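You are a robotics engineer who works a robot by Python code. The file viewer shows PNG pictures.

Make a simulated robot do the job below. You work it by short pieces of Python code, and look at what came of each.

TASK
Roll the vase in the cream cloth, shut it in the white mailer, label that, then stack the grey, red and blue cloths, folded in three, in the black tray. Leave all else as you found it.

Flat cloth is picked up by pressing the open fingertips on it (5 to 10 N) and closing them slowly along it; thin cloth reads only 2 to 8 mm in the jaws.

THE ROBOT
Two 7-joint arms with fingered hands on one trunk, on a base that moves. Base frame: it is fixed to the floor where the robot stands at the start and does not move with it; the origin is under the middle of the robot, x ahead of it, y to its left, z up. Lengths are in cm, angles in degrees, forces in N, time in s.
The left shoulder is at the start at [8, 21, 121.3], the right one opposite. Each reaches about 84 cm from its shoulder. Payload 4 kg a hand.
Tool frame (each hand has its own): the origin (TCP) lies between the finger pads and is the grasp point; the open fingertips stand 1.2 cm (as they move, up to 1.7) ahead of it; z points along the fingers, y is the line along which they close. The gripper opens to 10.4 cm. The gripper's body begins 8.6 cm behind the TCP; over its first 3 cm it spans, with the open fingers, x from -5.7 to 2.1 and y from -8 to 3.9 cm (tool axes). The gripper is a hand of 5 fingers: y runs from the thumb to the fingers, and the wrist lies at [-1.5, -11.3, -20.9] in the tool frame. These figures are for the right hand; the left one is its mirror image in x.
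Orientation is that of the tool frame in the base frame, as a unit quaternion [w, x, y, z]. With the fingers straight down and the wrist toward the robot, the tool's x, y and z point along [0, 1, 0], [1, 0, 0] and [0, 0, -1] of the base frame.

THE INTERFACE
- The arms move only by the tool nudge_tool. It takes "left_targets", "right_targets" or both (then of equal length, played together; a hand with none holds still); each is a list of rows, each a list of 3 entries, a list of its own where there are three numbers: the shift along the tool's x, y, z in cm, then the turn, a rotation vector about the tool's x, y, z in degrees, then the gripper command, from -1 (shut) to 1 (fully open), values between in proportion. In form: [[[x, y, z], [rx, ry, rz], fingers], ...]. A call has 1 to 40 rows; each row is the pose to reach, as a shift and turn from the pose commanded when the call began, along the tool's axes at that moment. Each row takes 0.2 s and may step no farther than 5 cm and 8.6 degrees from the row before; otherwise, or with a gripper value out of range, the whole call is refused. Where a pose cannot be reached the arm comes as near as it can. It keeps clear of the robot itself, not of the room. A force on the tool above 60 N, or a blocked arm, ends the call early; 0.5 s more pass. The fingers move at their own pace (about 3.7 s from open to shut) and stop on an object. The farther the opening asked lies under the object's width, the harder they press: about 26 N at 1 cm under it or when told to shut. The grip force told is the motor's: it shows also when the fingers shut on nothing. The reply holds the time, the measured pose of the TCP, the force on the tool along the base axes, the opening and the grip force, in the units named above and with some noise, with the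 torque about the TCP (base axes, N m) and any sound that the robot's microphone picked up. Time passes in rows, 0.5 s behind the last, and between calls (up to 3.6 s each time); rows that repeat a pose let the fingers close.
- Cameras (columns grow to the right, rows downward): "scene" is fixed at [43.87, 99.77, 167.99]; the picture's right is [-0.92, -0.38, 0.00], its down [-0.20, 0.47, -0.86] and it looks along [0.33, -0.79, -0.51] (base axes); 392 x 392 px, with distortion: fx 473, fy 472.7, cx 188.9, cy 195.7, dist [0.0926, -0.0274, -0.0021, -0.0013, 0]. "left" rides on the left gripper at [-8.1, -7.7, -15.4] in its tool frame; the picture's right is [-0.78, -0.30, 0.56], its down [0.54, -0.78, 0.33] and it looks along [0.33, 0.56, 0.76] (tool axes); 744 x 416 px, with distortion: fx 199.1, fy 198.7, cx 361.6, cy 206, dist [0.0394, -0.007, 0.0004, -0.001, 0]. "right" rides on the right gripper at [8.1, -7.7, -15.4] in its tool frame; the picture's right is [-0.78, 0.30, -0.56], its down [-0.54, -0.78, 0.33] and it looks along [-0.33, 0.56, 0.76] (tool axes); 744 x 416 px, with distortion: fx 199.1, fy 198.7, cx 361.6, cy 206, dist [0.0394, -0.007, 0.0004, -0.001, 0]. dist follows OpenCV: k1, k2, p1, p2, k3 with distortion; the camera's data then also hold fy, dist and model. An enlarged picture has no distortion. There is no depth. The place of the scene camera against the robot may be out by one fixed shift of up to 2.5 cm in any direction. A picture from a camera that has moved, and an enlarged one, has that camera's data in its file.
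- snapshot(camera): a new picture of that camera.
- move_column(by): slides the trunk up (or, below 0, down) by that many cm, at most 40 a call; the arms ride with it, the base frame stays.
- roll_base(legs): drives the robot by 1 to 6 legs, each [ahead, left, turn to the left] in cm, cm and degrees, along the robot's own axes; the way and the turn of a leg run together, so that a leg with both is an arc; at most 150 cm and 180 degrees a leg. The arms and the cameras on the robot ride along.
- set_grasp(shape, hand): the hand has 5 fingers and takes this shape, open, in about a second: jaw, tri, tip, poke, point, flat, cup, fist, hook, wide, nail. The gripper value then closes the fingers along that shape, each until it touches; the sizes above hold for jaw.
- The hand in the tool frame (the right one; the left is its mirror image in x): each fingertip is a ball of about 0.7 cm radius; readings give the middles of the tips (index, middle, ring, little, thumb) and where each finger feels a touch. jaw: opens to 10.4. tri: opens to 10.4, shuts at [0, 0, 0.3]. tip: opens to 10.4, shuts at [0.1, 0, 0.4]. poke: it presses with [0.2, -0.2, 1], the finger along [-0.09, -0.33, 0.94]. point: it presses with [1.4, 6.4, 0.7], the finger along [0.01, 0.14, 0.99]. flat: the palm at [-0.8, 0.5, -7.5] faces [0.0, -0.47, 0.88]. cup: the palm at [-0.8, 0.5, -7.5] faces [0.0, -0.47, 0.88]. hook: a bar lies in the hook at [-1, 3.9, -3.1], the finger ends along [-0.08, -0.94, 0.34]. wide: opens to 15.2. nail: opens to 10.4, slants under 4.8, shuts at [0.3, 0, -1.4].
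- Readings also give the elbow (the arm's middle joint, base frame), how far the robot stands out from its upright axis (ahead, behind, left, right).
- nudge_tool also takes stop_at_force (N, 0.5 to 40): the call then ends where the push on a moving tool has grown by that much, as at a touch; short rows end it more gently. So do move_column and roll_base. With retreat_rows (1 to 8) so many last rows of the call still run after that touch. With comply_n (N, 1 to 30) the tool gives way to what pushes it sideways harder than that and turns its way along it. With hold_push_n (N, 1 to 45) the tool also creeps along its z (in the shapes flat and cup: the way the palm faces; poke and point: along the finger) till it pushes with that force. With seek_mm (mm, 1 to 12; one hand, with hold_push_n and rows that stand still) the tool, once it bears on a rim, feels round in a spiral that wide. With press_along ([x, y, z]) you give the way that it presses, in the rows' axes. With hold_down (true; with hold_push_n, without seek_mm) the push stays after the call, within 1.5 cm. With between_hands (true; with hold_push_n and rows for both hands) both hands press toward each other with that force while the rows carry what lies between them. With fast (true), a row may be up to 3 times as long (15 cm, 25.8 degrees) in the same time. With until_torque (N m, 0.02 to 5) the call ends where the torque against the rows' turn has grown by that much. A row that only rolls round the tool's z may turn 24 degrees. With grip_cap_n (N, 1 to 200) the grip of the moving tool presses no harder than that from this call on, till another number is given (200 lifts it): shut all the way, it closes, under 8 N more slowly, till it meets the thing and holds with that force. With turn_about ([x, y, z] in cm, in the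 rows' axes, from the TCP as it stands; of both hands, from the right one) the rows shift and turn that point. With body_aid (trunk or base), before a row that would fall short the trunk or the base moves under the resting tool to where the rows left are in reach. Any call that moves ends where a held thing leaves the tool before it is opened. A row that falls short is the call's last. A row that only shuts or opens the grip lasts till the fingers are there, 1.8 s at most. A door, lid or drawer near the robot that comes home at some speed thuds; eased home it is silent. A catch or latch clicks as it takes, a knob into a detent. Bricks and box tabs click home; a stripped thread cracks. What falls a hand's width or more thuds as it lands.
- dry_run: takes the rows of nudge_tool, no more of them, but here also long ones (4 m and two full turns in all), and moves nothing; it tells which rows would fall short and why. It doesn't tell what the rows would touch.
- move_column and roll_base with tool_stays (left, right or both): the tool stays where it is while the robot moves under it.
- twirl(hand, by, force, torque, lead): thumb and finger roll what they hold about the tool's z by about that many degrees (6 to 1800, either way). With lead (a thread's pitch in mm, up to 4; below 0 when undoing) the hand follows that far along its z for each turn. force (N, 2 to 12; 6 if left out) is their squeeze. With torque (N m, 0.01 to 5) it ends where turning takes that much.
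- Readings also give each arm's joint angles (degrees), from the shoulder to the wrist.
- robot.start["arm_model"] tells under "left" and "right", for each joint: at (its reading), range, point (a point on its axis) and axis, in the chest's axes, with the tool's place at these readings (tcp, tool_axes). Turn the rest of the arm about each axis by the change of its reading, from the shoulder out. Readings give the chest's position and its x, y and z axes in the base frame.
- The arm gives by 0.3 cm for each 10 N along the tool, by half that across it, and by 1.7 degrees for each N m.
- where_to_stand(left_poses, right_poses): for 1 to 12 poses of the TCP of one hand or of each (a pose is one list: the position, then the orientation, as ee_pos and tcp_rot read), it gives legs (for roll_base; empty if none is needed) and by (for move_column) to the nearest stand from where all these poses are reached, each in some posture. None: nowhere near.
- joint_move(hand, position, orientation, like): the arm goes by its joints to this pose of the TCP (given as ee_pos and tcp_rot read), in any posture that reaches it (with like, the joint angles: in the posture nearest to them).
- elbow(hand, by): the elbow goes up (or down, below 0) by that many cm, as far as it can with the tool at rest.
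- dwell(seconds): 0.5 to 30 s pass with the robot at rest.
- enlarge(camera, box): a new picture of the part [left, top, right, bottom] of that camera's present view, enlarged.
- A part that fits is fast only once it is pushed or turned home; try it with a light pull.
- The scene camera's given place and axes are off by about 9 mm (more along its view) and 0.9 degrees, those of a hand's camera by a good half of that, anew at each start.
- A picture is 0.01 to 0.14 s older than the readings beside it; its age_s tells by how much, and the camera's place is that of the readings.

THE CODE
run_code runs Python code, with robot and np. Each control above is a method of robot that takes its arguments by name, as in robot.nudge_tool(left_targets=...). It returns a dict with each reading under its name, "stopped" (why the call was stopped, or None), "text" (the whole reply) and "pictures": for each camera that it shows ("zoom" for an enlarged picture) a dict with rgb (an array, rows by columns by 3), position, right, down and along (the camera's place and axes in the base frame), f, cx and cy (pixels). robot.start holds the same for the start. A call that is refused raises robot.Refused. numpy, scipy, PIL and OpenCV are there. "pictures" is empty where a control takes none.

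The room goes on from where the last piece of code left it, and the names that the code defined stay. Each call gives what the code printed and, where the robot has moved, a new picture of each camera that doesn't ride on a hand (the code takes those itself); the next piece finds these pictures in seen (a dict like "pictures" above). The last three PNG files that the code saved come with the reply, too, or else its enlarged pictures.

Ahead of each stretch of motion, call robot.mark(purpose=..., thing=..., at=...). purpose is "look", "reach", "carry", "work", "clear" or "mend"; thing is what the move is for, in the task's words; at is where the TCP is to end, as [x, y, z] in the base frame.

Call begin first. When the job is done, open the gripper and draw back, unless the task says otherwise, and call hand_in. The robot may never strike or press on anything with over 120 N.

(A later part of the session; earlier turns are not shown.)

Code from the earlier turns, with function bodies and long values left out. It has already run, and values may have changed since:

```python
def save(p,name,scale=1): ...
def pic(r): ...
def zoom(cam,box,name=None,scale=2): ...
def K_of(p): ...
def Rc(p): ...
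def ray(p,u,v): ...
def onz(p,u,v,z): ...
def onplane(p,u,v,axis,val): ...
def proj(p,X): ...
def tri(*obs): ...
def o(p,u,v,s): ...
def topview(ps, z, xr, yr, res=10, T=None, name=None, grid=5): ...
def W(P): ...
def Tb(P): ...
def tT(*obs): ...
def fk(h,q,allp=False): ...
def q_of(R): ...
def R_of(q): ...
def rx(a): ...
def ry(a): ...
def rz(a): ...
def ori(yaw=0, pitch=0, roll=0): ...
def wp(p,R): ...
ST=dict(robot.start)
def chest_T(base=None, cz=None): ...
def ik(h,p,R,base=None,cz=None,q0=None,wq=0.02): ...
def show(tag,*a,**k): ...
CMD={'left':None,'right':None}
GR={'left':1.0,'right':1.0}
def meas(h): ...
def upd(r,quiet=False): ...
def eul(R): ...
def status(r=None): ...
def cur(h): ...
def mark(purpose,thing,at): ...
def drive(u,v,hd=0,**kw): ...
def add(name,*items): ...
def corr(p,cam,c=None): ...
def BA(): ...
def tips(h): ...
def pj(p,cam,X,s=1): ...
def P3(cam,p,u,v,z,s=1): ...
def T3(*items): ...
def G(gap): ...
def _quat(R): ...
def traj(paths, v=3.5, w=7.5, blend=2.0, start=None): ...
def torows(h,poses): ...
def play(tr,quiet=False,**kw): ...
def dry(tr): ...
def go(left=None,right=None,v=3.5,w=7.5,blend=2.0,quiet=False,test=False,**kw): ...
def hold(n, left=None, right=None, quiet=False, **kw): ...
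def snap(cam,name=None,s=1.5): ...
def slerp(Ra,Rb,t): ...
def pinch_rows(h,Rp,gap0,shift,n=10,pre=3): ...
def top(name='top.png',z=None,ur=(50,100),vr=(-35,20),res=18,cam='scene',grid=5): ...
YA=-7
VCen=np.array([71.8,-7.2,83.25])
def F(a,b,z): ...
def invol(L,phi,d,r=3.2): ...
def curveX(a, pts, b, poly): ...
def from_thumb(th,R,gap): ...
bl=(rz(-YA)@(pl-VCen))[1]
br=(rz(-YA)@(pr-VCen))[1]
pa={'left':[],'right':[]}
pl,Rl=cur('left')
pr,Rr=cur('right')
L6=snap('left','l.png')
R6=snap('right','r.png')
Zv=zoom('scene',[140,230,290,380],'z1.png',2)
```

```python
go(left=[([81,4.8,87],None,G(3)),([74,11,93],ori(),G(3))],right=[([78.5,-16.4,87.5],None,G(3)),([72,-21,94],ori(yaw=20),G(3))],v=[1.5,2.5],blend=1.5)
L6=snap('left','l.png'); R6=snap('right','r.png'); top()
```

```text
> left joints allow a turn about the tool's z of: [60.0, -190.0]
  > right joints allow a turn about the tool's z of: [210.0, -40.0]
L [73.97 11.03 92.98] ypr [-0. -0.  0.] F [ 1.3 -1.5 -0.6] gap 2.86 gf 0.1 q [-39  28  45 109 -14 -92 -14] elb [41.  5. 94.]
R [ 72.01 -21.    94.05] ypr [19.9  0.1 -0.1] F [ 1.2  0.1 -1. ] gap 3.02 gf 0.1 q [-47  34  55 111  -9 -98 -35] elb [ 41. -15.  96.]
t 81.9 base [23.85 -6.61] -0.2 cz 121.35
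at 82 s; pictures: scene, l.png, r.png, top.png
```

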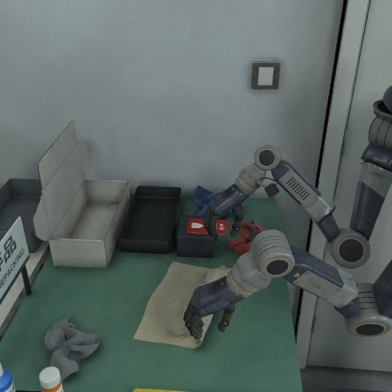

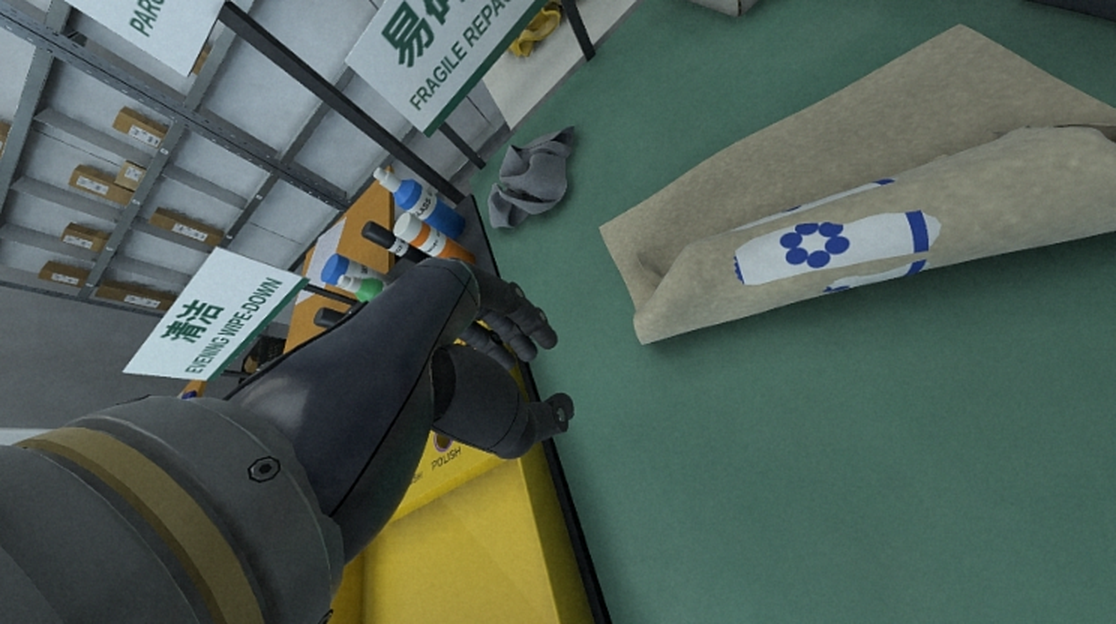

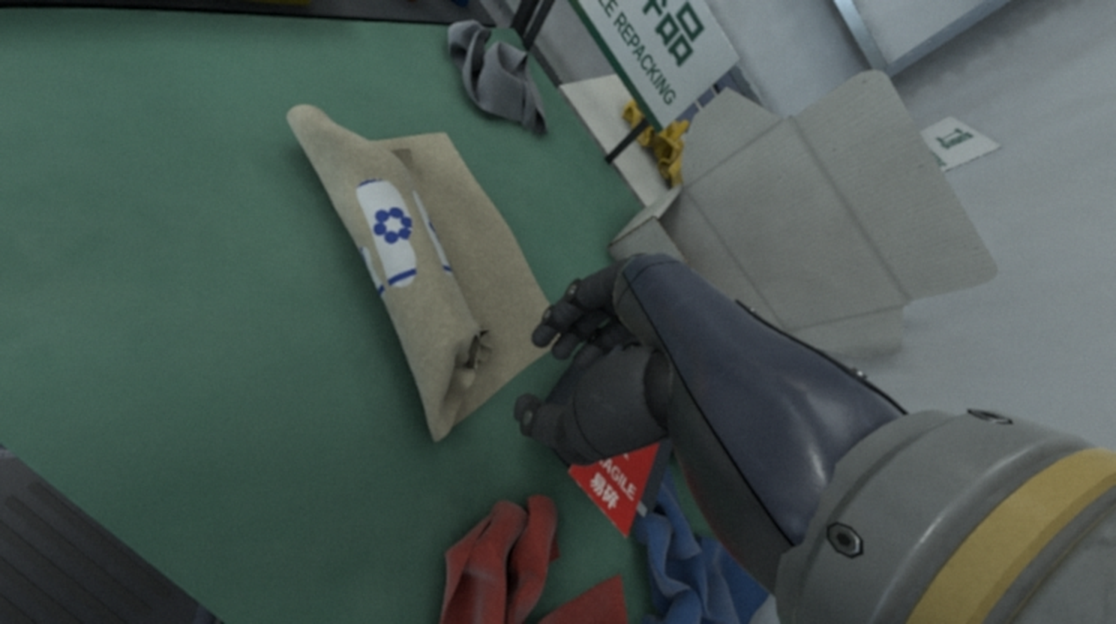

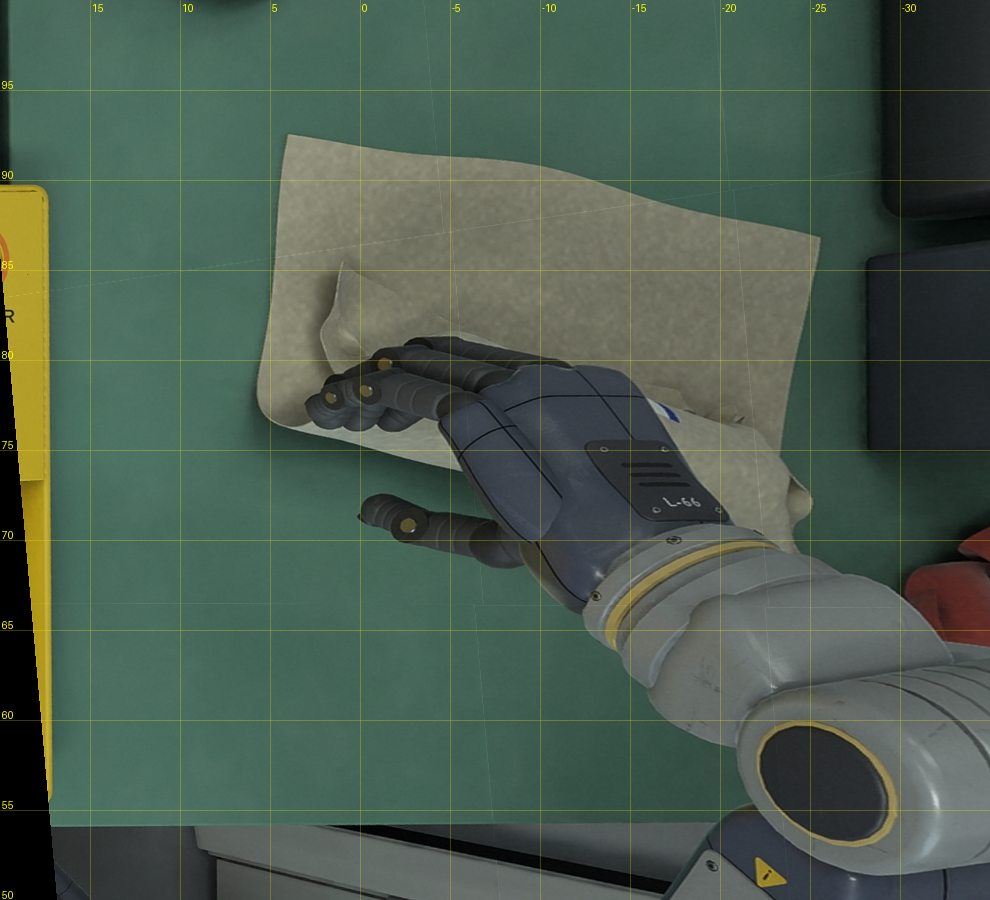

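```python
print('flower',T3(('left',L6,814,244,1.5),('right',R6,393,225,1.5)))
print('upper band far end',T3(('left',L6,913,211,1.5),('right',R6,415,272,1.5)))
print('upper band near end',T3(('left',L6,922,251,1.5),('right',R6,388,281,1.5)))
print('upper band front',T3(('left',L6,886,182,1.5),('right',R6,448,269,1.5)))
print('upper band back',T3(('left',L6,917,266,1.5),('right',R6,381,290,1.5)))
print('lower band',T3(('left',L6,738,268,1.5),('right',R6,372,182,1.5)))
print('left fold end',T3(('left',L6,642,340,1.5),('right',R6,294,109,1.5)))
topview([corr(L6,'left')],83.3,(60,100),(-30,10),res=20,T=W,name='z1.png')
topview([corr(R6,'right')],83.3,(60,100),(-30,10),res=20,T=W,name='z2.png')
```

```text
flower (array([75.15, -6.15, 86.27]), [0.13, 0.13])
upper band far end (array([ 73.96, -10.18,  86.26]), [0.22, 0.22])
upper band near end (array([72.23, -9.48, 85.13]), [0.15, 0.15])
upper band front (array([ 76.66, -11.19,  85.6 ]), [0.08, 0.08])
upper band back (array([71.91, -9.46, 83.7 ]), [0.19, 0.19])
lower band (array([76.36, -2.33, 86.13]), [0.12, 0.12])
left fold end (array([76.11,  5.92, 84.46]), [0.11, 0.11])
at 82 s; pictures: z1.png, z2.png
```

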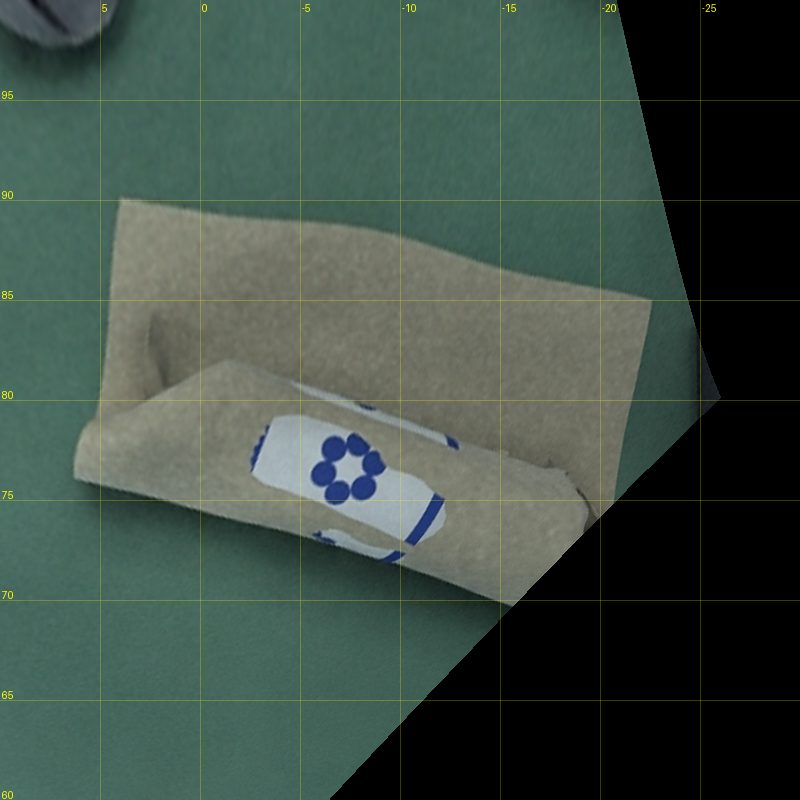

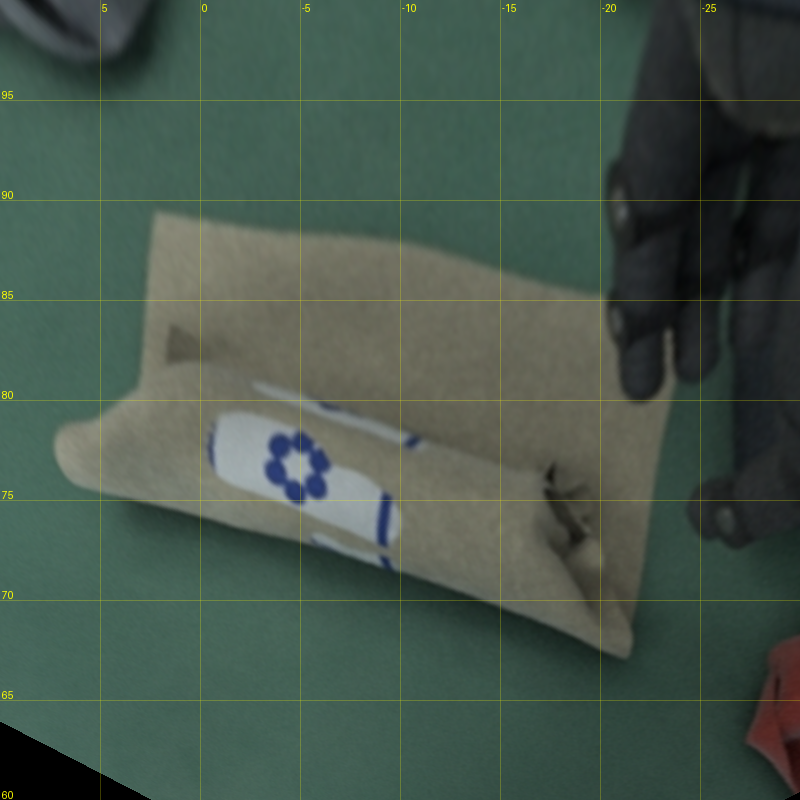

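```python
mark('reach','vase',[66,-3,92])
r=upd(robot.set_grasp(shape='flat',hand='left')); GR['left']=1.0
print(ST['left_fingertips'])
n=np.array([0,-.47,.88]); e=np.array([0,.88,.47]); pc=np.array([0.8,.5,-7.5])
for t in np.array(ST['left_fingertips']): print(t,'along',round((t-pc)@e,2),'normal',round((t-pc)@n,2))
Zv=zoom('scene',[160,230,300,370],'z1.png',2); R6=snap('right','r.png'); L6=snap('left','l.png')
```

```text
L [73.99 11.02 93.02] ypr [-0.1 -0.2  0. ] F [ 1.4 -1.4 -0.6] gap 9.6 gf 0.1 q [-39  29  45 109 -14 -92 -14] elb [41.  5. 94.]
R [ 71.99 -20.99  94.01] ypr [20.  -0.1 -0.1] F [ 1.1 -0.  -0.8] gap 3.02 gf 0.2 q [-47  34  55 111  -9 -98 -36] elb [ 41. -15.  96.]
t 82.8 base [23.85 -6.61] -0.2 cz 121.35
[[-1.22, 9.41, -2.21], [1.08, 9.99, -1.19], [3.28, 9.39, -1.97], [5.37, 7.1, -3.15], [-4.4, 5.39, -4.59]]
[-1.22  9.41 -2.21] along 10.33 normal 0.47
[ 1.08  9.99 -1.19] along 11.32 normal 1.09
[ 3.28  9.39 -1.97] along 10.42 normal 0.69
[ 5.37  7.1  -3.15] along 7.85 normal 0.73
[-4.4   5.39 -4.59] along 5.67 normal 0.26
at 83 s; pictures: scene, z1.png, r.png, l.png
```

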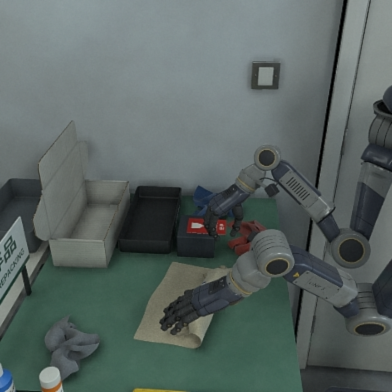

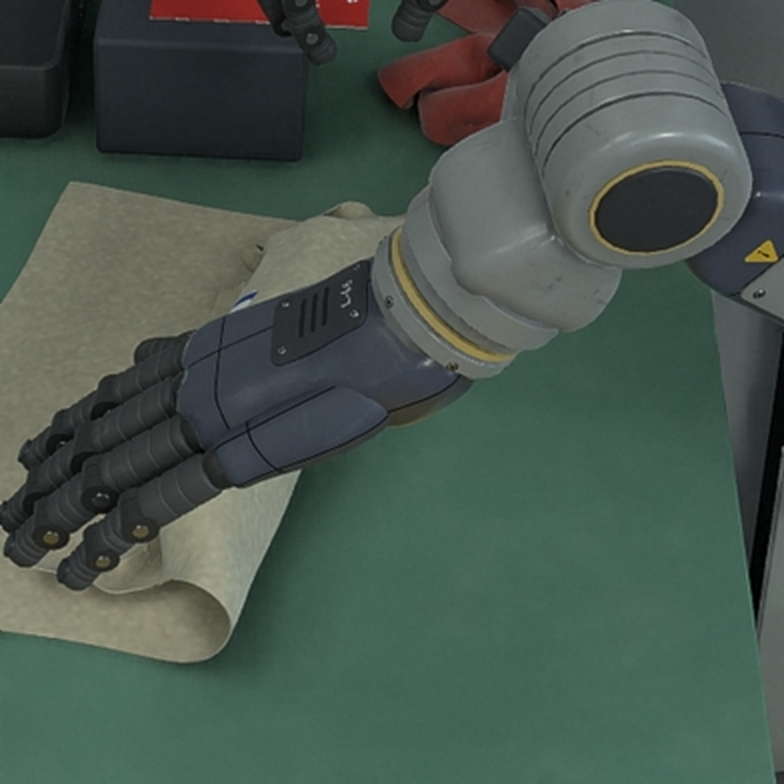

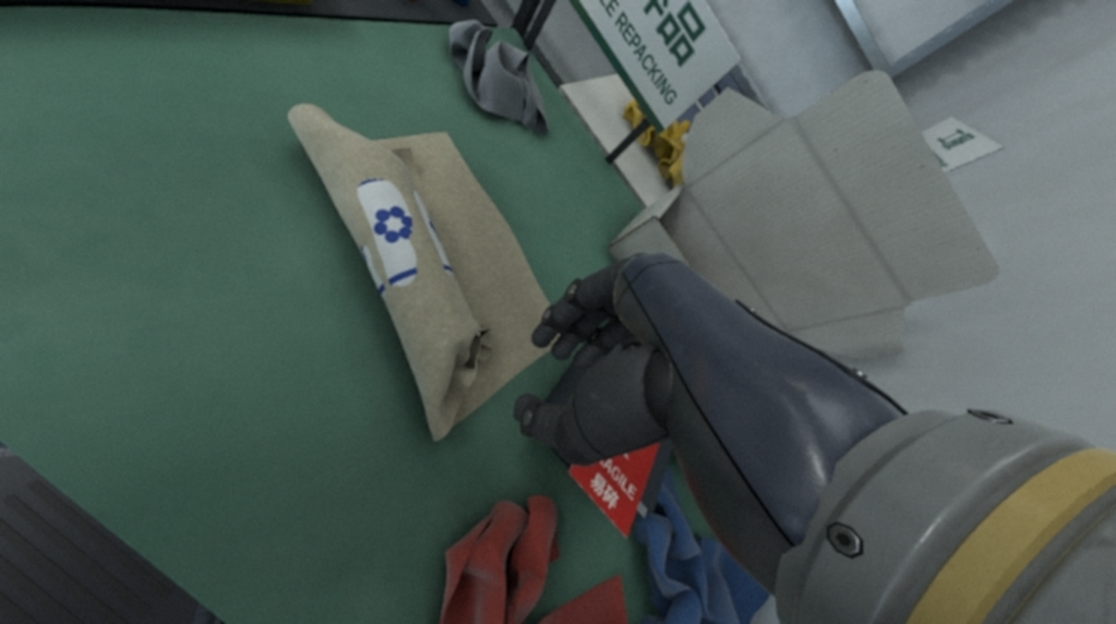

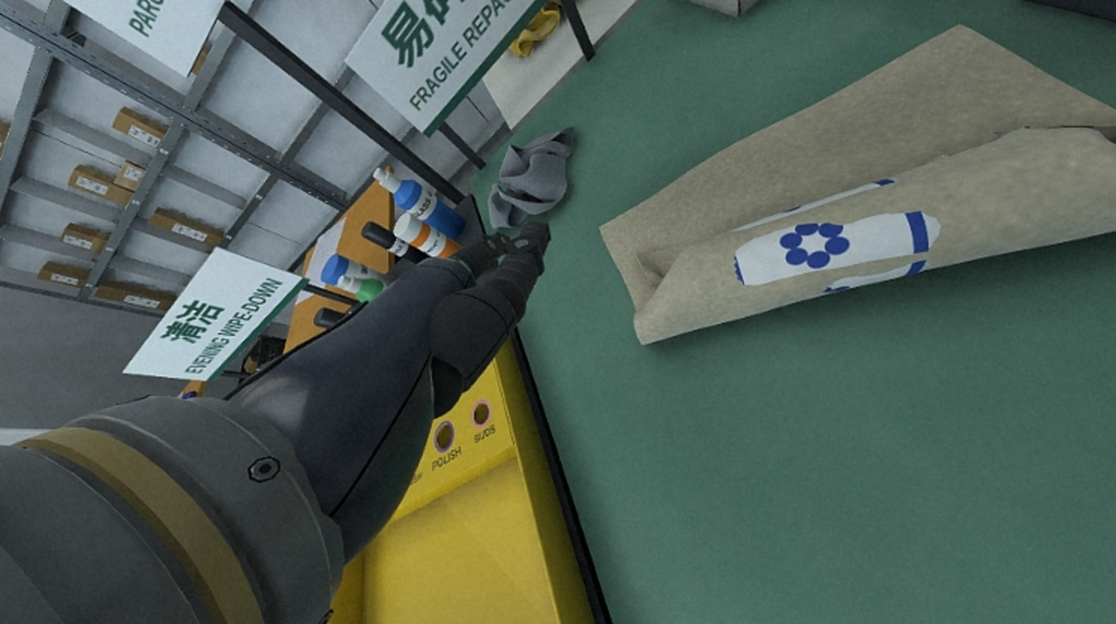

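```python
Rf=ori(yaw=-17,pitch=31); dF=rz(-17)@np.array([1.,0,0])
tp=pc+9.2*e+1.4*n; tp[0]=1.3
Pf=np.array([75.7,-5.8,86.6])-Rf@tp; print(Pf)
mark('reach','vase',Pf)
pa=dict(left=[(Pf+[-0.5,3,6],Rf,None),(Pf+[0,0,1.0],Rf,None)],right=[([68,-28,97],ori(yaw=8),G(6)),([66,-31,97],ori(),G(8))])
go(**pa,v=[2.5,1.5],test=True)
show('start','left',Pf,Rf,q0=np.array(ST['left_joint angles'])); show('end','left',Pf+dF*30,Rf,q0=np.array(ST['left_joint angles']))
go(**pa,v=[2.5,1.5])
print(tips('left'))
Zv=zoom('scene',[160,230,300,370],'z1.png',2); R6=snap('right','r.png'); L6=snap('left','l.png')
```

```text
[69.77 -5.35 80.85]
13 rows: every row is in reach
left fingertips at the last pose, as now bent (base frame): [[75.0, 14.7, 88.6], [76.1, 17.0, 88.0], [75.1, 19.2, 88.4], [72.5, 21.3, 88.2], [70.4, 11.5, 88.6]]
right fingertips at the last pose, as now bent (base frame): [[74.2, -8.5, 96.6], [74.7, -10.1, 96.6], [75.2, -11.6, 96.9], [75.9, -13.1, 98.2], [70.0, -10.4, 96.7]]
start [-47. -11.  12.  98. -39. -26.  45.] err 0.0 0.0 elb [26.1 19.5 92.3] wr [50.6  2.1 92.9]
end [-29.  57.  51.  13. -19.   2. -26.] err 0.01 0.0 elb [ 52.3   0.7 104. ] wr [79.3 -6.7 92.9]
  > left joints allow a turn about the tool's z of: [40.0, -280.0]
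  > right joints allow a turn about the tool's z of: [220.0, -20.0]
L [69.71 -5.34 81.91] ypr [-17.1  31.   -0.1] F [ 0.5 -0.7  0.4] gap 0.0 gf 0.0 q [-59 -12  22 101 -38 -29  47] elb [27. 21. 92.]
R [ 65.93 -30.98  97.03] ypr [-0.3 -0.1  0.2] F [ 1.2 -0.1  0.1] gap 7.92 gf 0.0 q [ -41   33   61  126  -14 -107  -33] elb [ 42. -17.  96.]
t 85.9 base [23.85 -6.61] -0.2 cz 121.41
[[75.87 -8.42 88.49]
 [77.75 -6.63 89.1 ]
 [77.49 -4.31 89.01]
 [75.85 -1.46 88.98]
 [70.79 -9.83 88.87]]
at 86 s; pictures: scene, z1.png, r.png, l.png
```

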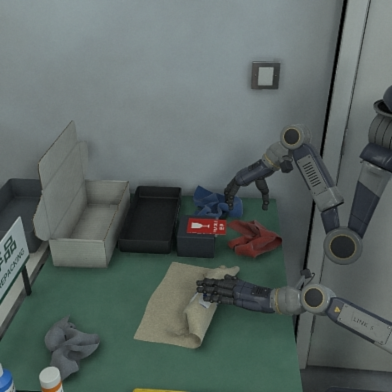

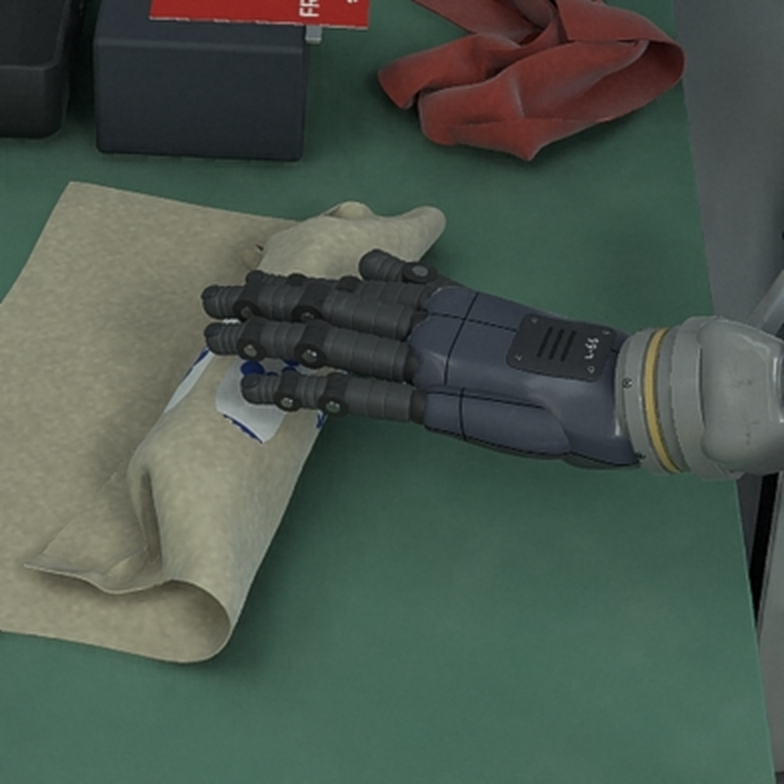

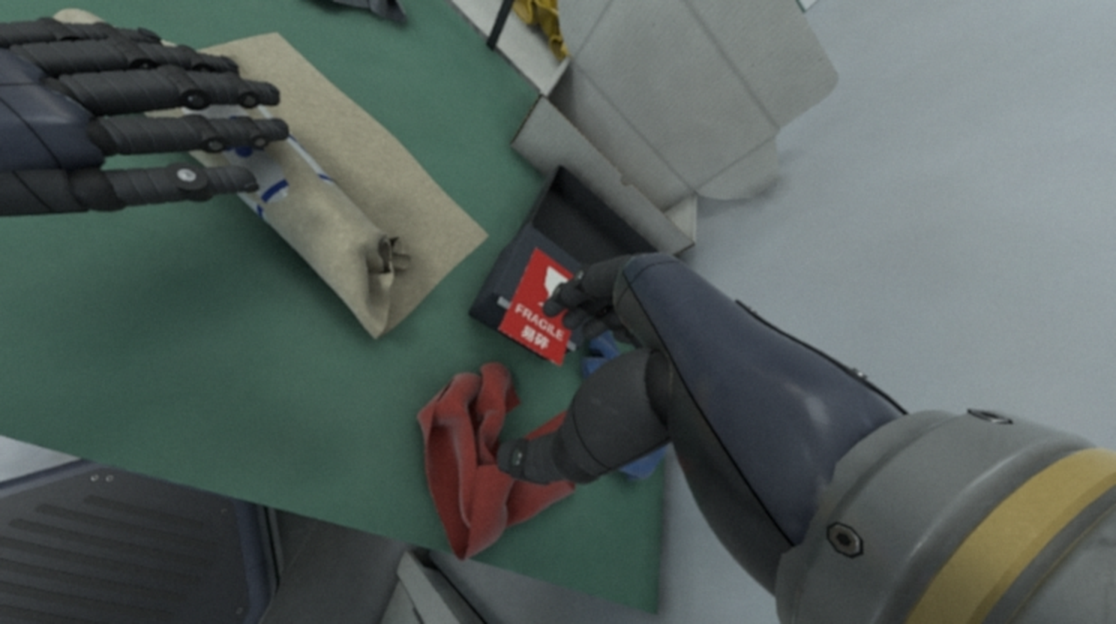

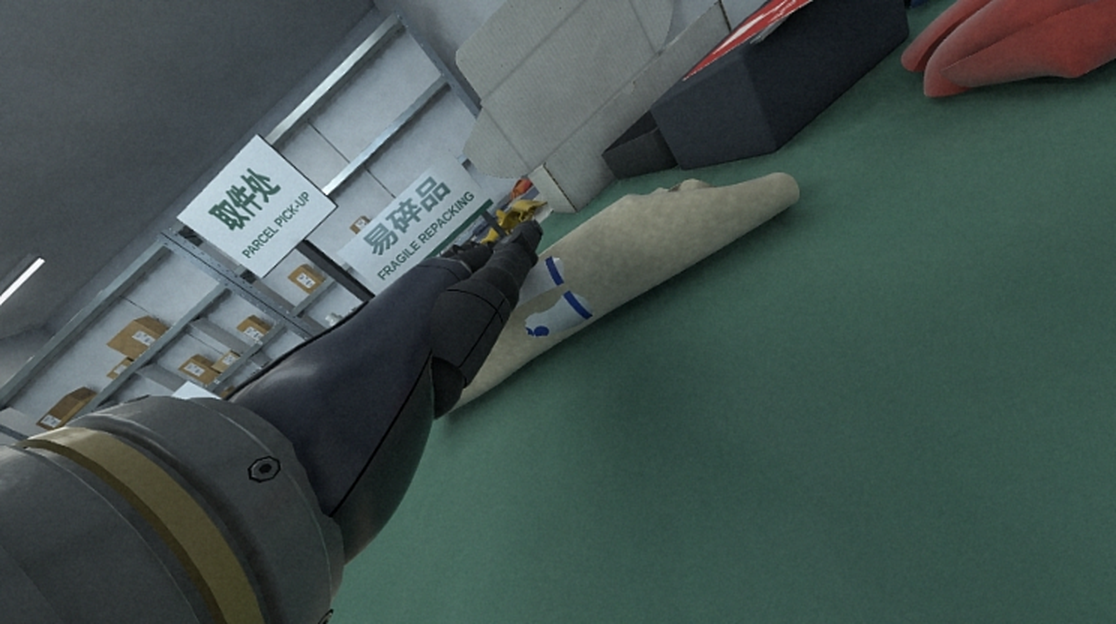

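```python
print(ST['left_fingertips'],GR)
p,R=cur('left')
mark('work','vase',p+dF*15)
tr=traj({'left':[(p+dF*15,R,None)]},v=0.9,blend=2)
tr['left']=[(p,R,1.0)]*6+tr['left']
play(tr,hold_push_n=5)
print(tips('left'))
Zv=zoom('scene',[120,220,270,370],'z1.png',2); R6=snap('right','r.png'); L6=snap('left','l.png')
```

```text
[[-1.14, 9.21, -2.14], [1.12, 10.61, -2.01], [3.26, 9.77, -2.42], [5.5, 7.7, -3.63], [-3.99, 5.6, -4.75]] {'left': 1.0, 'right': 0.5384615384615383}
  > left joints allow a turn about the tool's z of: [0.0, -160.0]
L [84.17 -9.79 80.53] ypr [-17.1  30.8  -0.3] F [-0.2  1.3  2.5] gap 0.0 gf 0.1 q [-45  18  26  70 -17 -19  10] elb [37.  8. 92.]
R [ 65.92 -31.    97.04] ypr [-0.1  0.   0.2] F [ 1.2 -0.1  0.1] gap 7.92 gf 0.0 q [ -41   33   61  126  -14 -107  -33] elb [ 42. -17.  96.]
t 91.4 base [23.85 -6.61] -0.2 cz 121.41
[[ 90.53 -12.95  87.06]
 [ 92.24 -11.06  87.69]
 [ 91.97  -8.74  87.6 ]
 [ 90.34  -5.9   87.57]
 [ 85.25 -14.41  87.47]]
at 91 s; pictures: scene, z1.png, r.png, l.png
```

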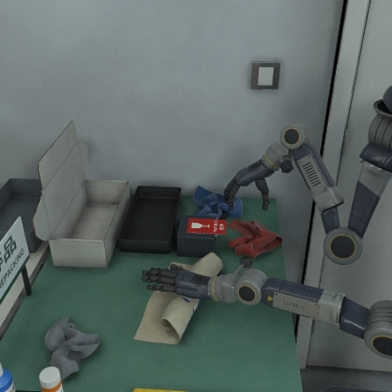

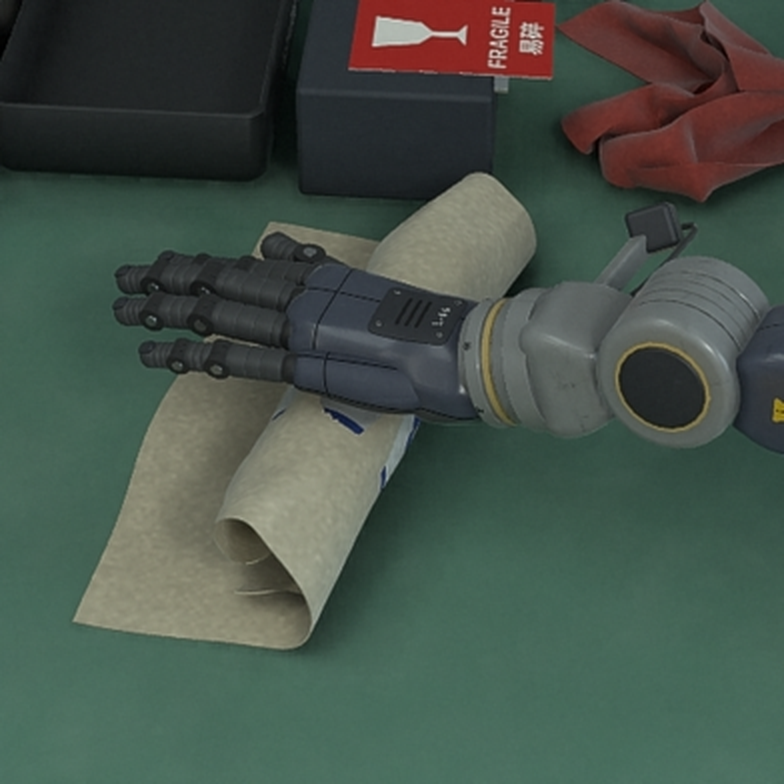

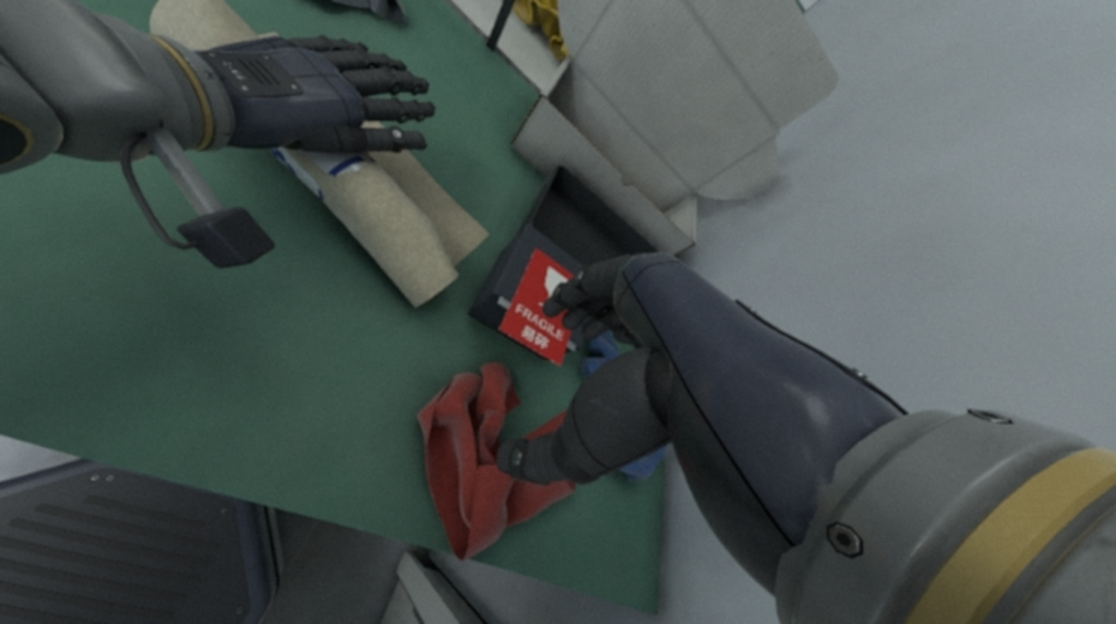

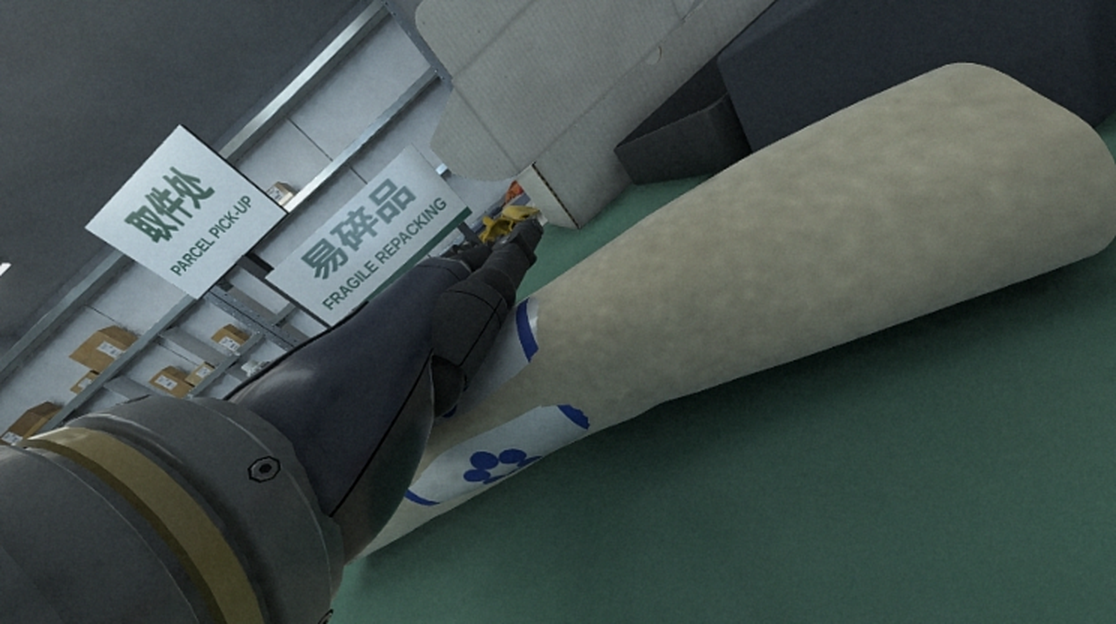

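```python
top(ur=(65,105),vr=(-38,12),res=20)
topview([corr(R6,'right')],83.3,(65,105),(-38,12),res=20,T=W,name='z2.png')
```

```text
at 91 s; pictures: top.png, z2.png
```

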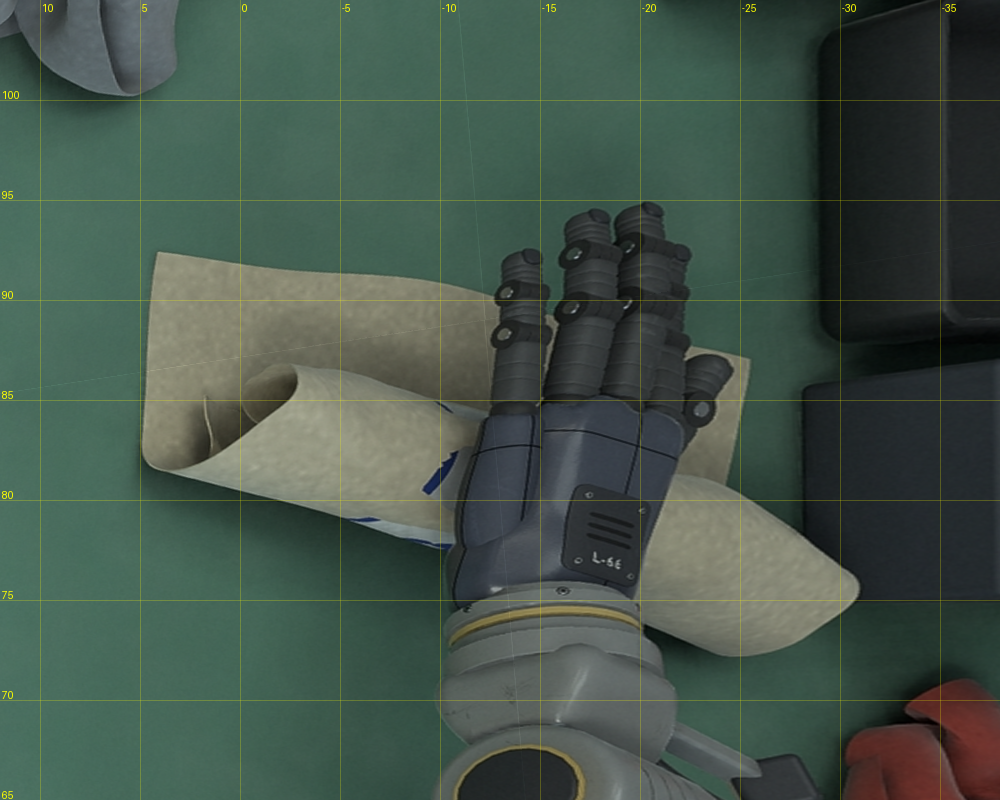

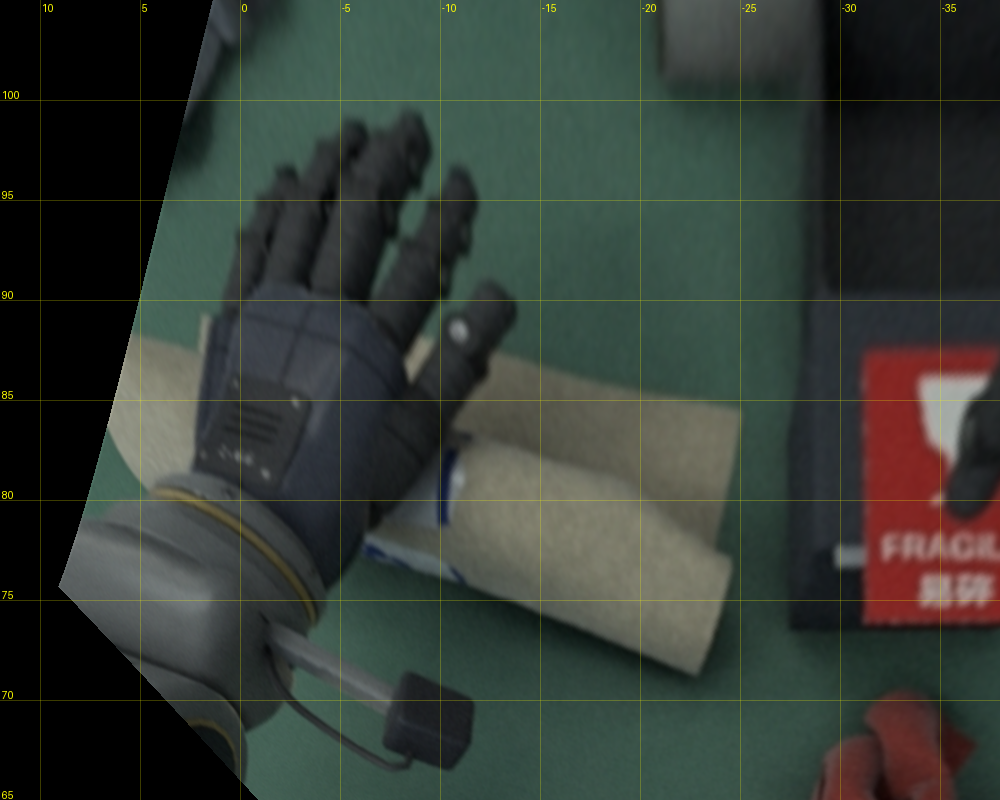

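```python
p,R=cur('left')
tr=traj({'left':[(p+dF*7,R,None)]},v=0.8,blend=2)
tr['left']=[(p,R,1.0)]*2+tr['left']
play(tr,hold_push_n=6)
top(ur=(65,105),vr=(-38,12),res=20); R6=snap('right','r.png'); L6=snap('left','l.png')
```

```text
> left_touch: [-, -, -, -, [-0.9, -2.85, -8.32]]
  > left joints allow a turn about the tool's z of: [0.0, 0.0]
L [ 90.88 -11.91  80.58] ypr [-17.   30.6  -0.1] F [ 0.5 -0.9  2.9] gap 0.0 gf 0.0 q [-37  33  24  51 -17 -14   5] elb [43.  5. 95.]
R [ 65.98 -31.05  97.  ] ypr [-0.1 -0.1  0.2] F [ 1.3 -0.2  0.2] gap 7.92 gf 0.0 q [ -41   33   61  126  -14 -107  -33] elb [ 42. -17.  96.]
t 94.5 base [23.85 -6.61] -0.2 cz 121.4
at 96 s; pictures: scene, top.png, r.png, l.png
```

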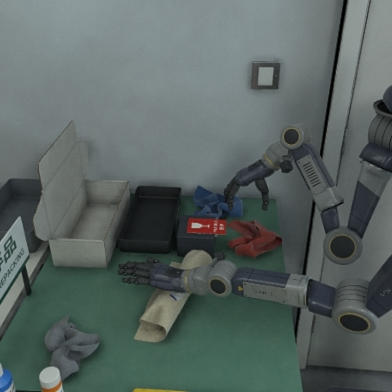

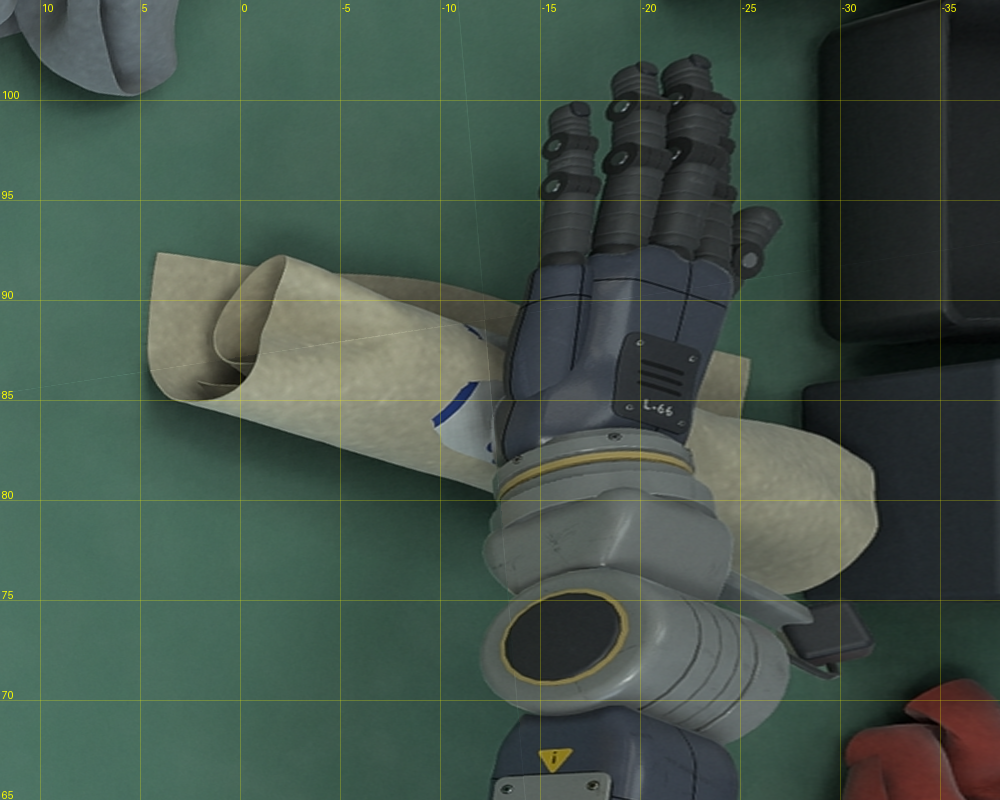

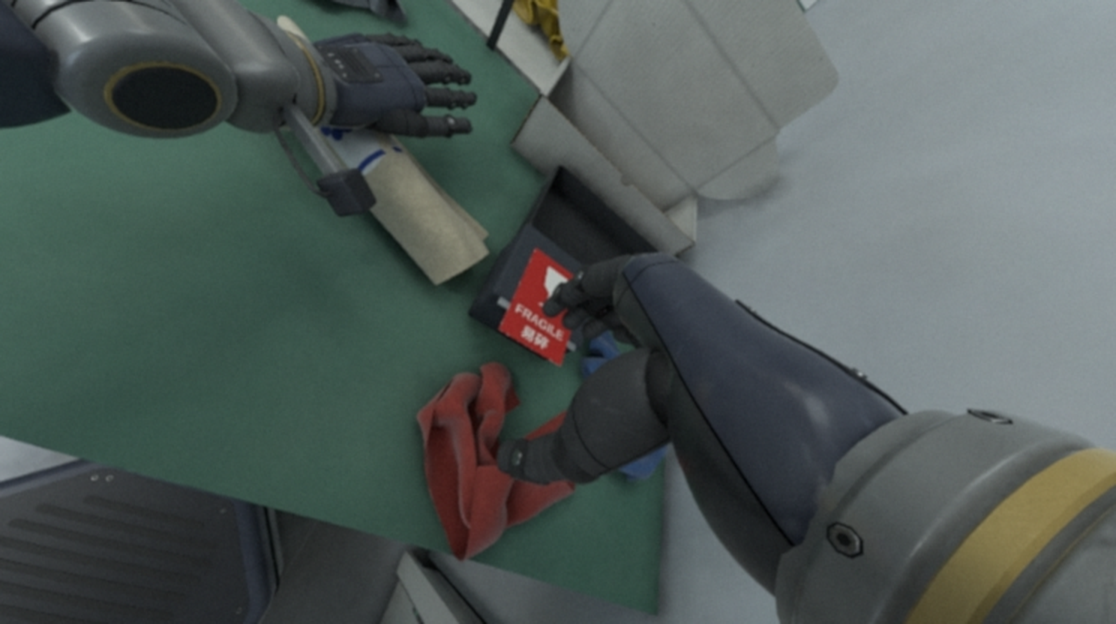

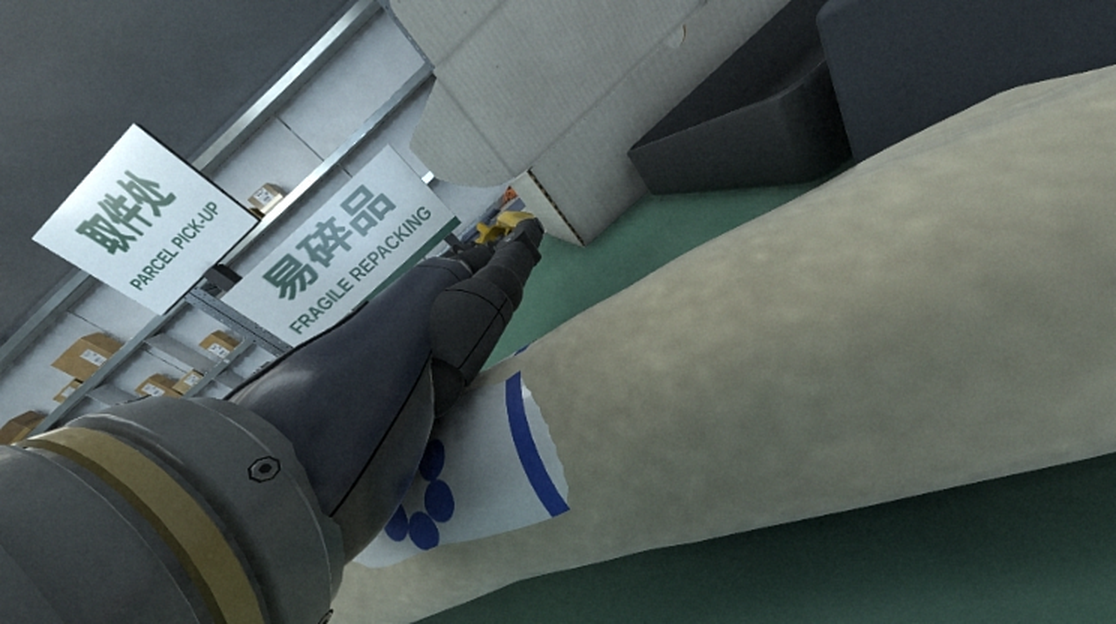

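```python
p,R=cur('left'); c=p+R@np.array([-0.9,-2.85,-8.32]); print(c)
go(left=[(p+[0,0,2.5],Rf,None),(p-dF*11.5+[0,0,2.5],Rf,None),(p-dF*12+[0,0,1.4],Rf,None)],v=[1.2,2.5,1.2],blend=1.5)
print(tips('left'))
top(ur=(65,105),vr=(-38,12),res=20); R6=snap('right','r.png'); L6=snap('left','l.png')
```

```text
[ 84.23 -10.81  86.29]
  > left joints allow a turn about the tool's z of: [0.0, 0.0]
L [79.3  -8.28 81.76] ypr [-17.   31.1   0.1] F [1.5 0.2 0.4] gap 0.0 gf 0.0 q [-49   8  25  84 -22 -24  20] elb [33. 12. 92.]
R [ 65.99 -31.01  97.  ] ypr [-0.1 -0.1  0.2] F [ 1.3 -0.1  0.3] gap 7.92 gf 0.1 q [ -41   33   61  126  -14 -107  -33] elb [ 42. -17.  96.]
t 98.8 base [23.85 -6.61] -0.2 cz 121.41
[[ 85.55 -11.44  88.3 ]
 [ 87.32  -9.58  88.96]
 [ 87.06  -7.26  88.88]
 [ 85.42  -4.42  88.86]
 [ 80.36 -12.92  88.66]]
at 99 s; pictures: scene, top.png, r.png, l.png
```

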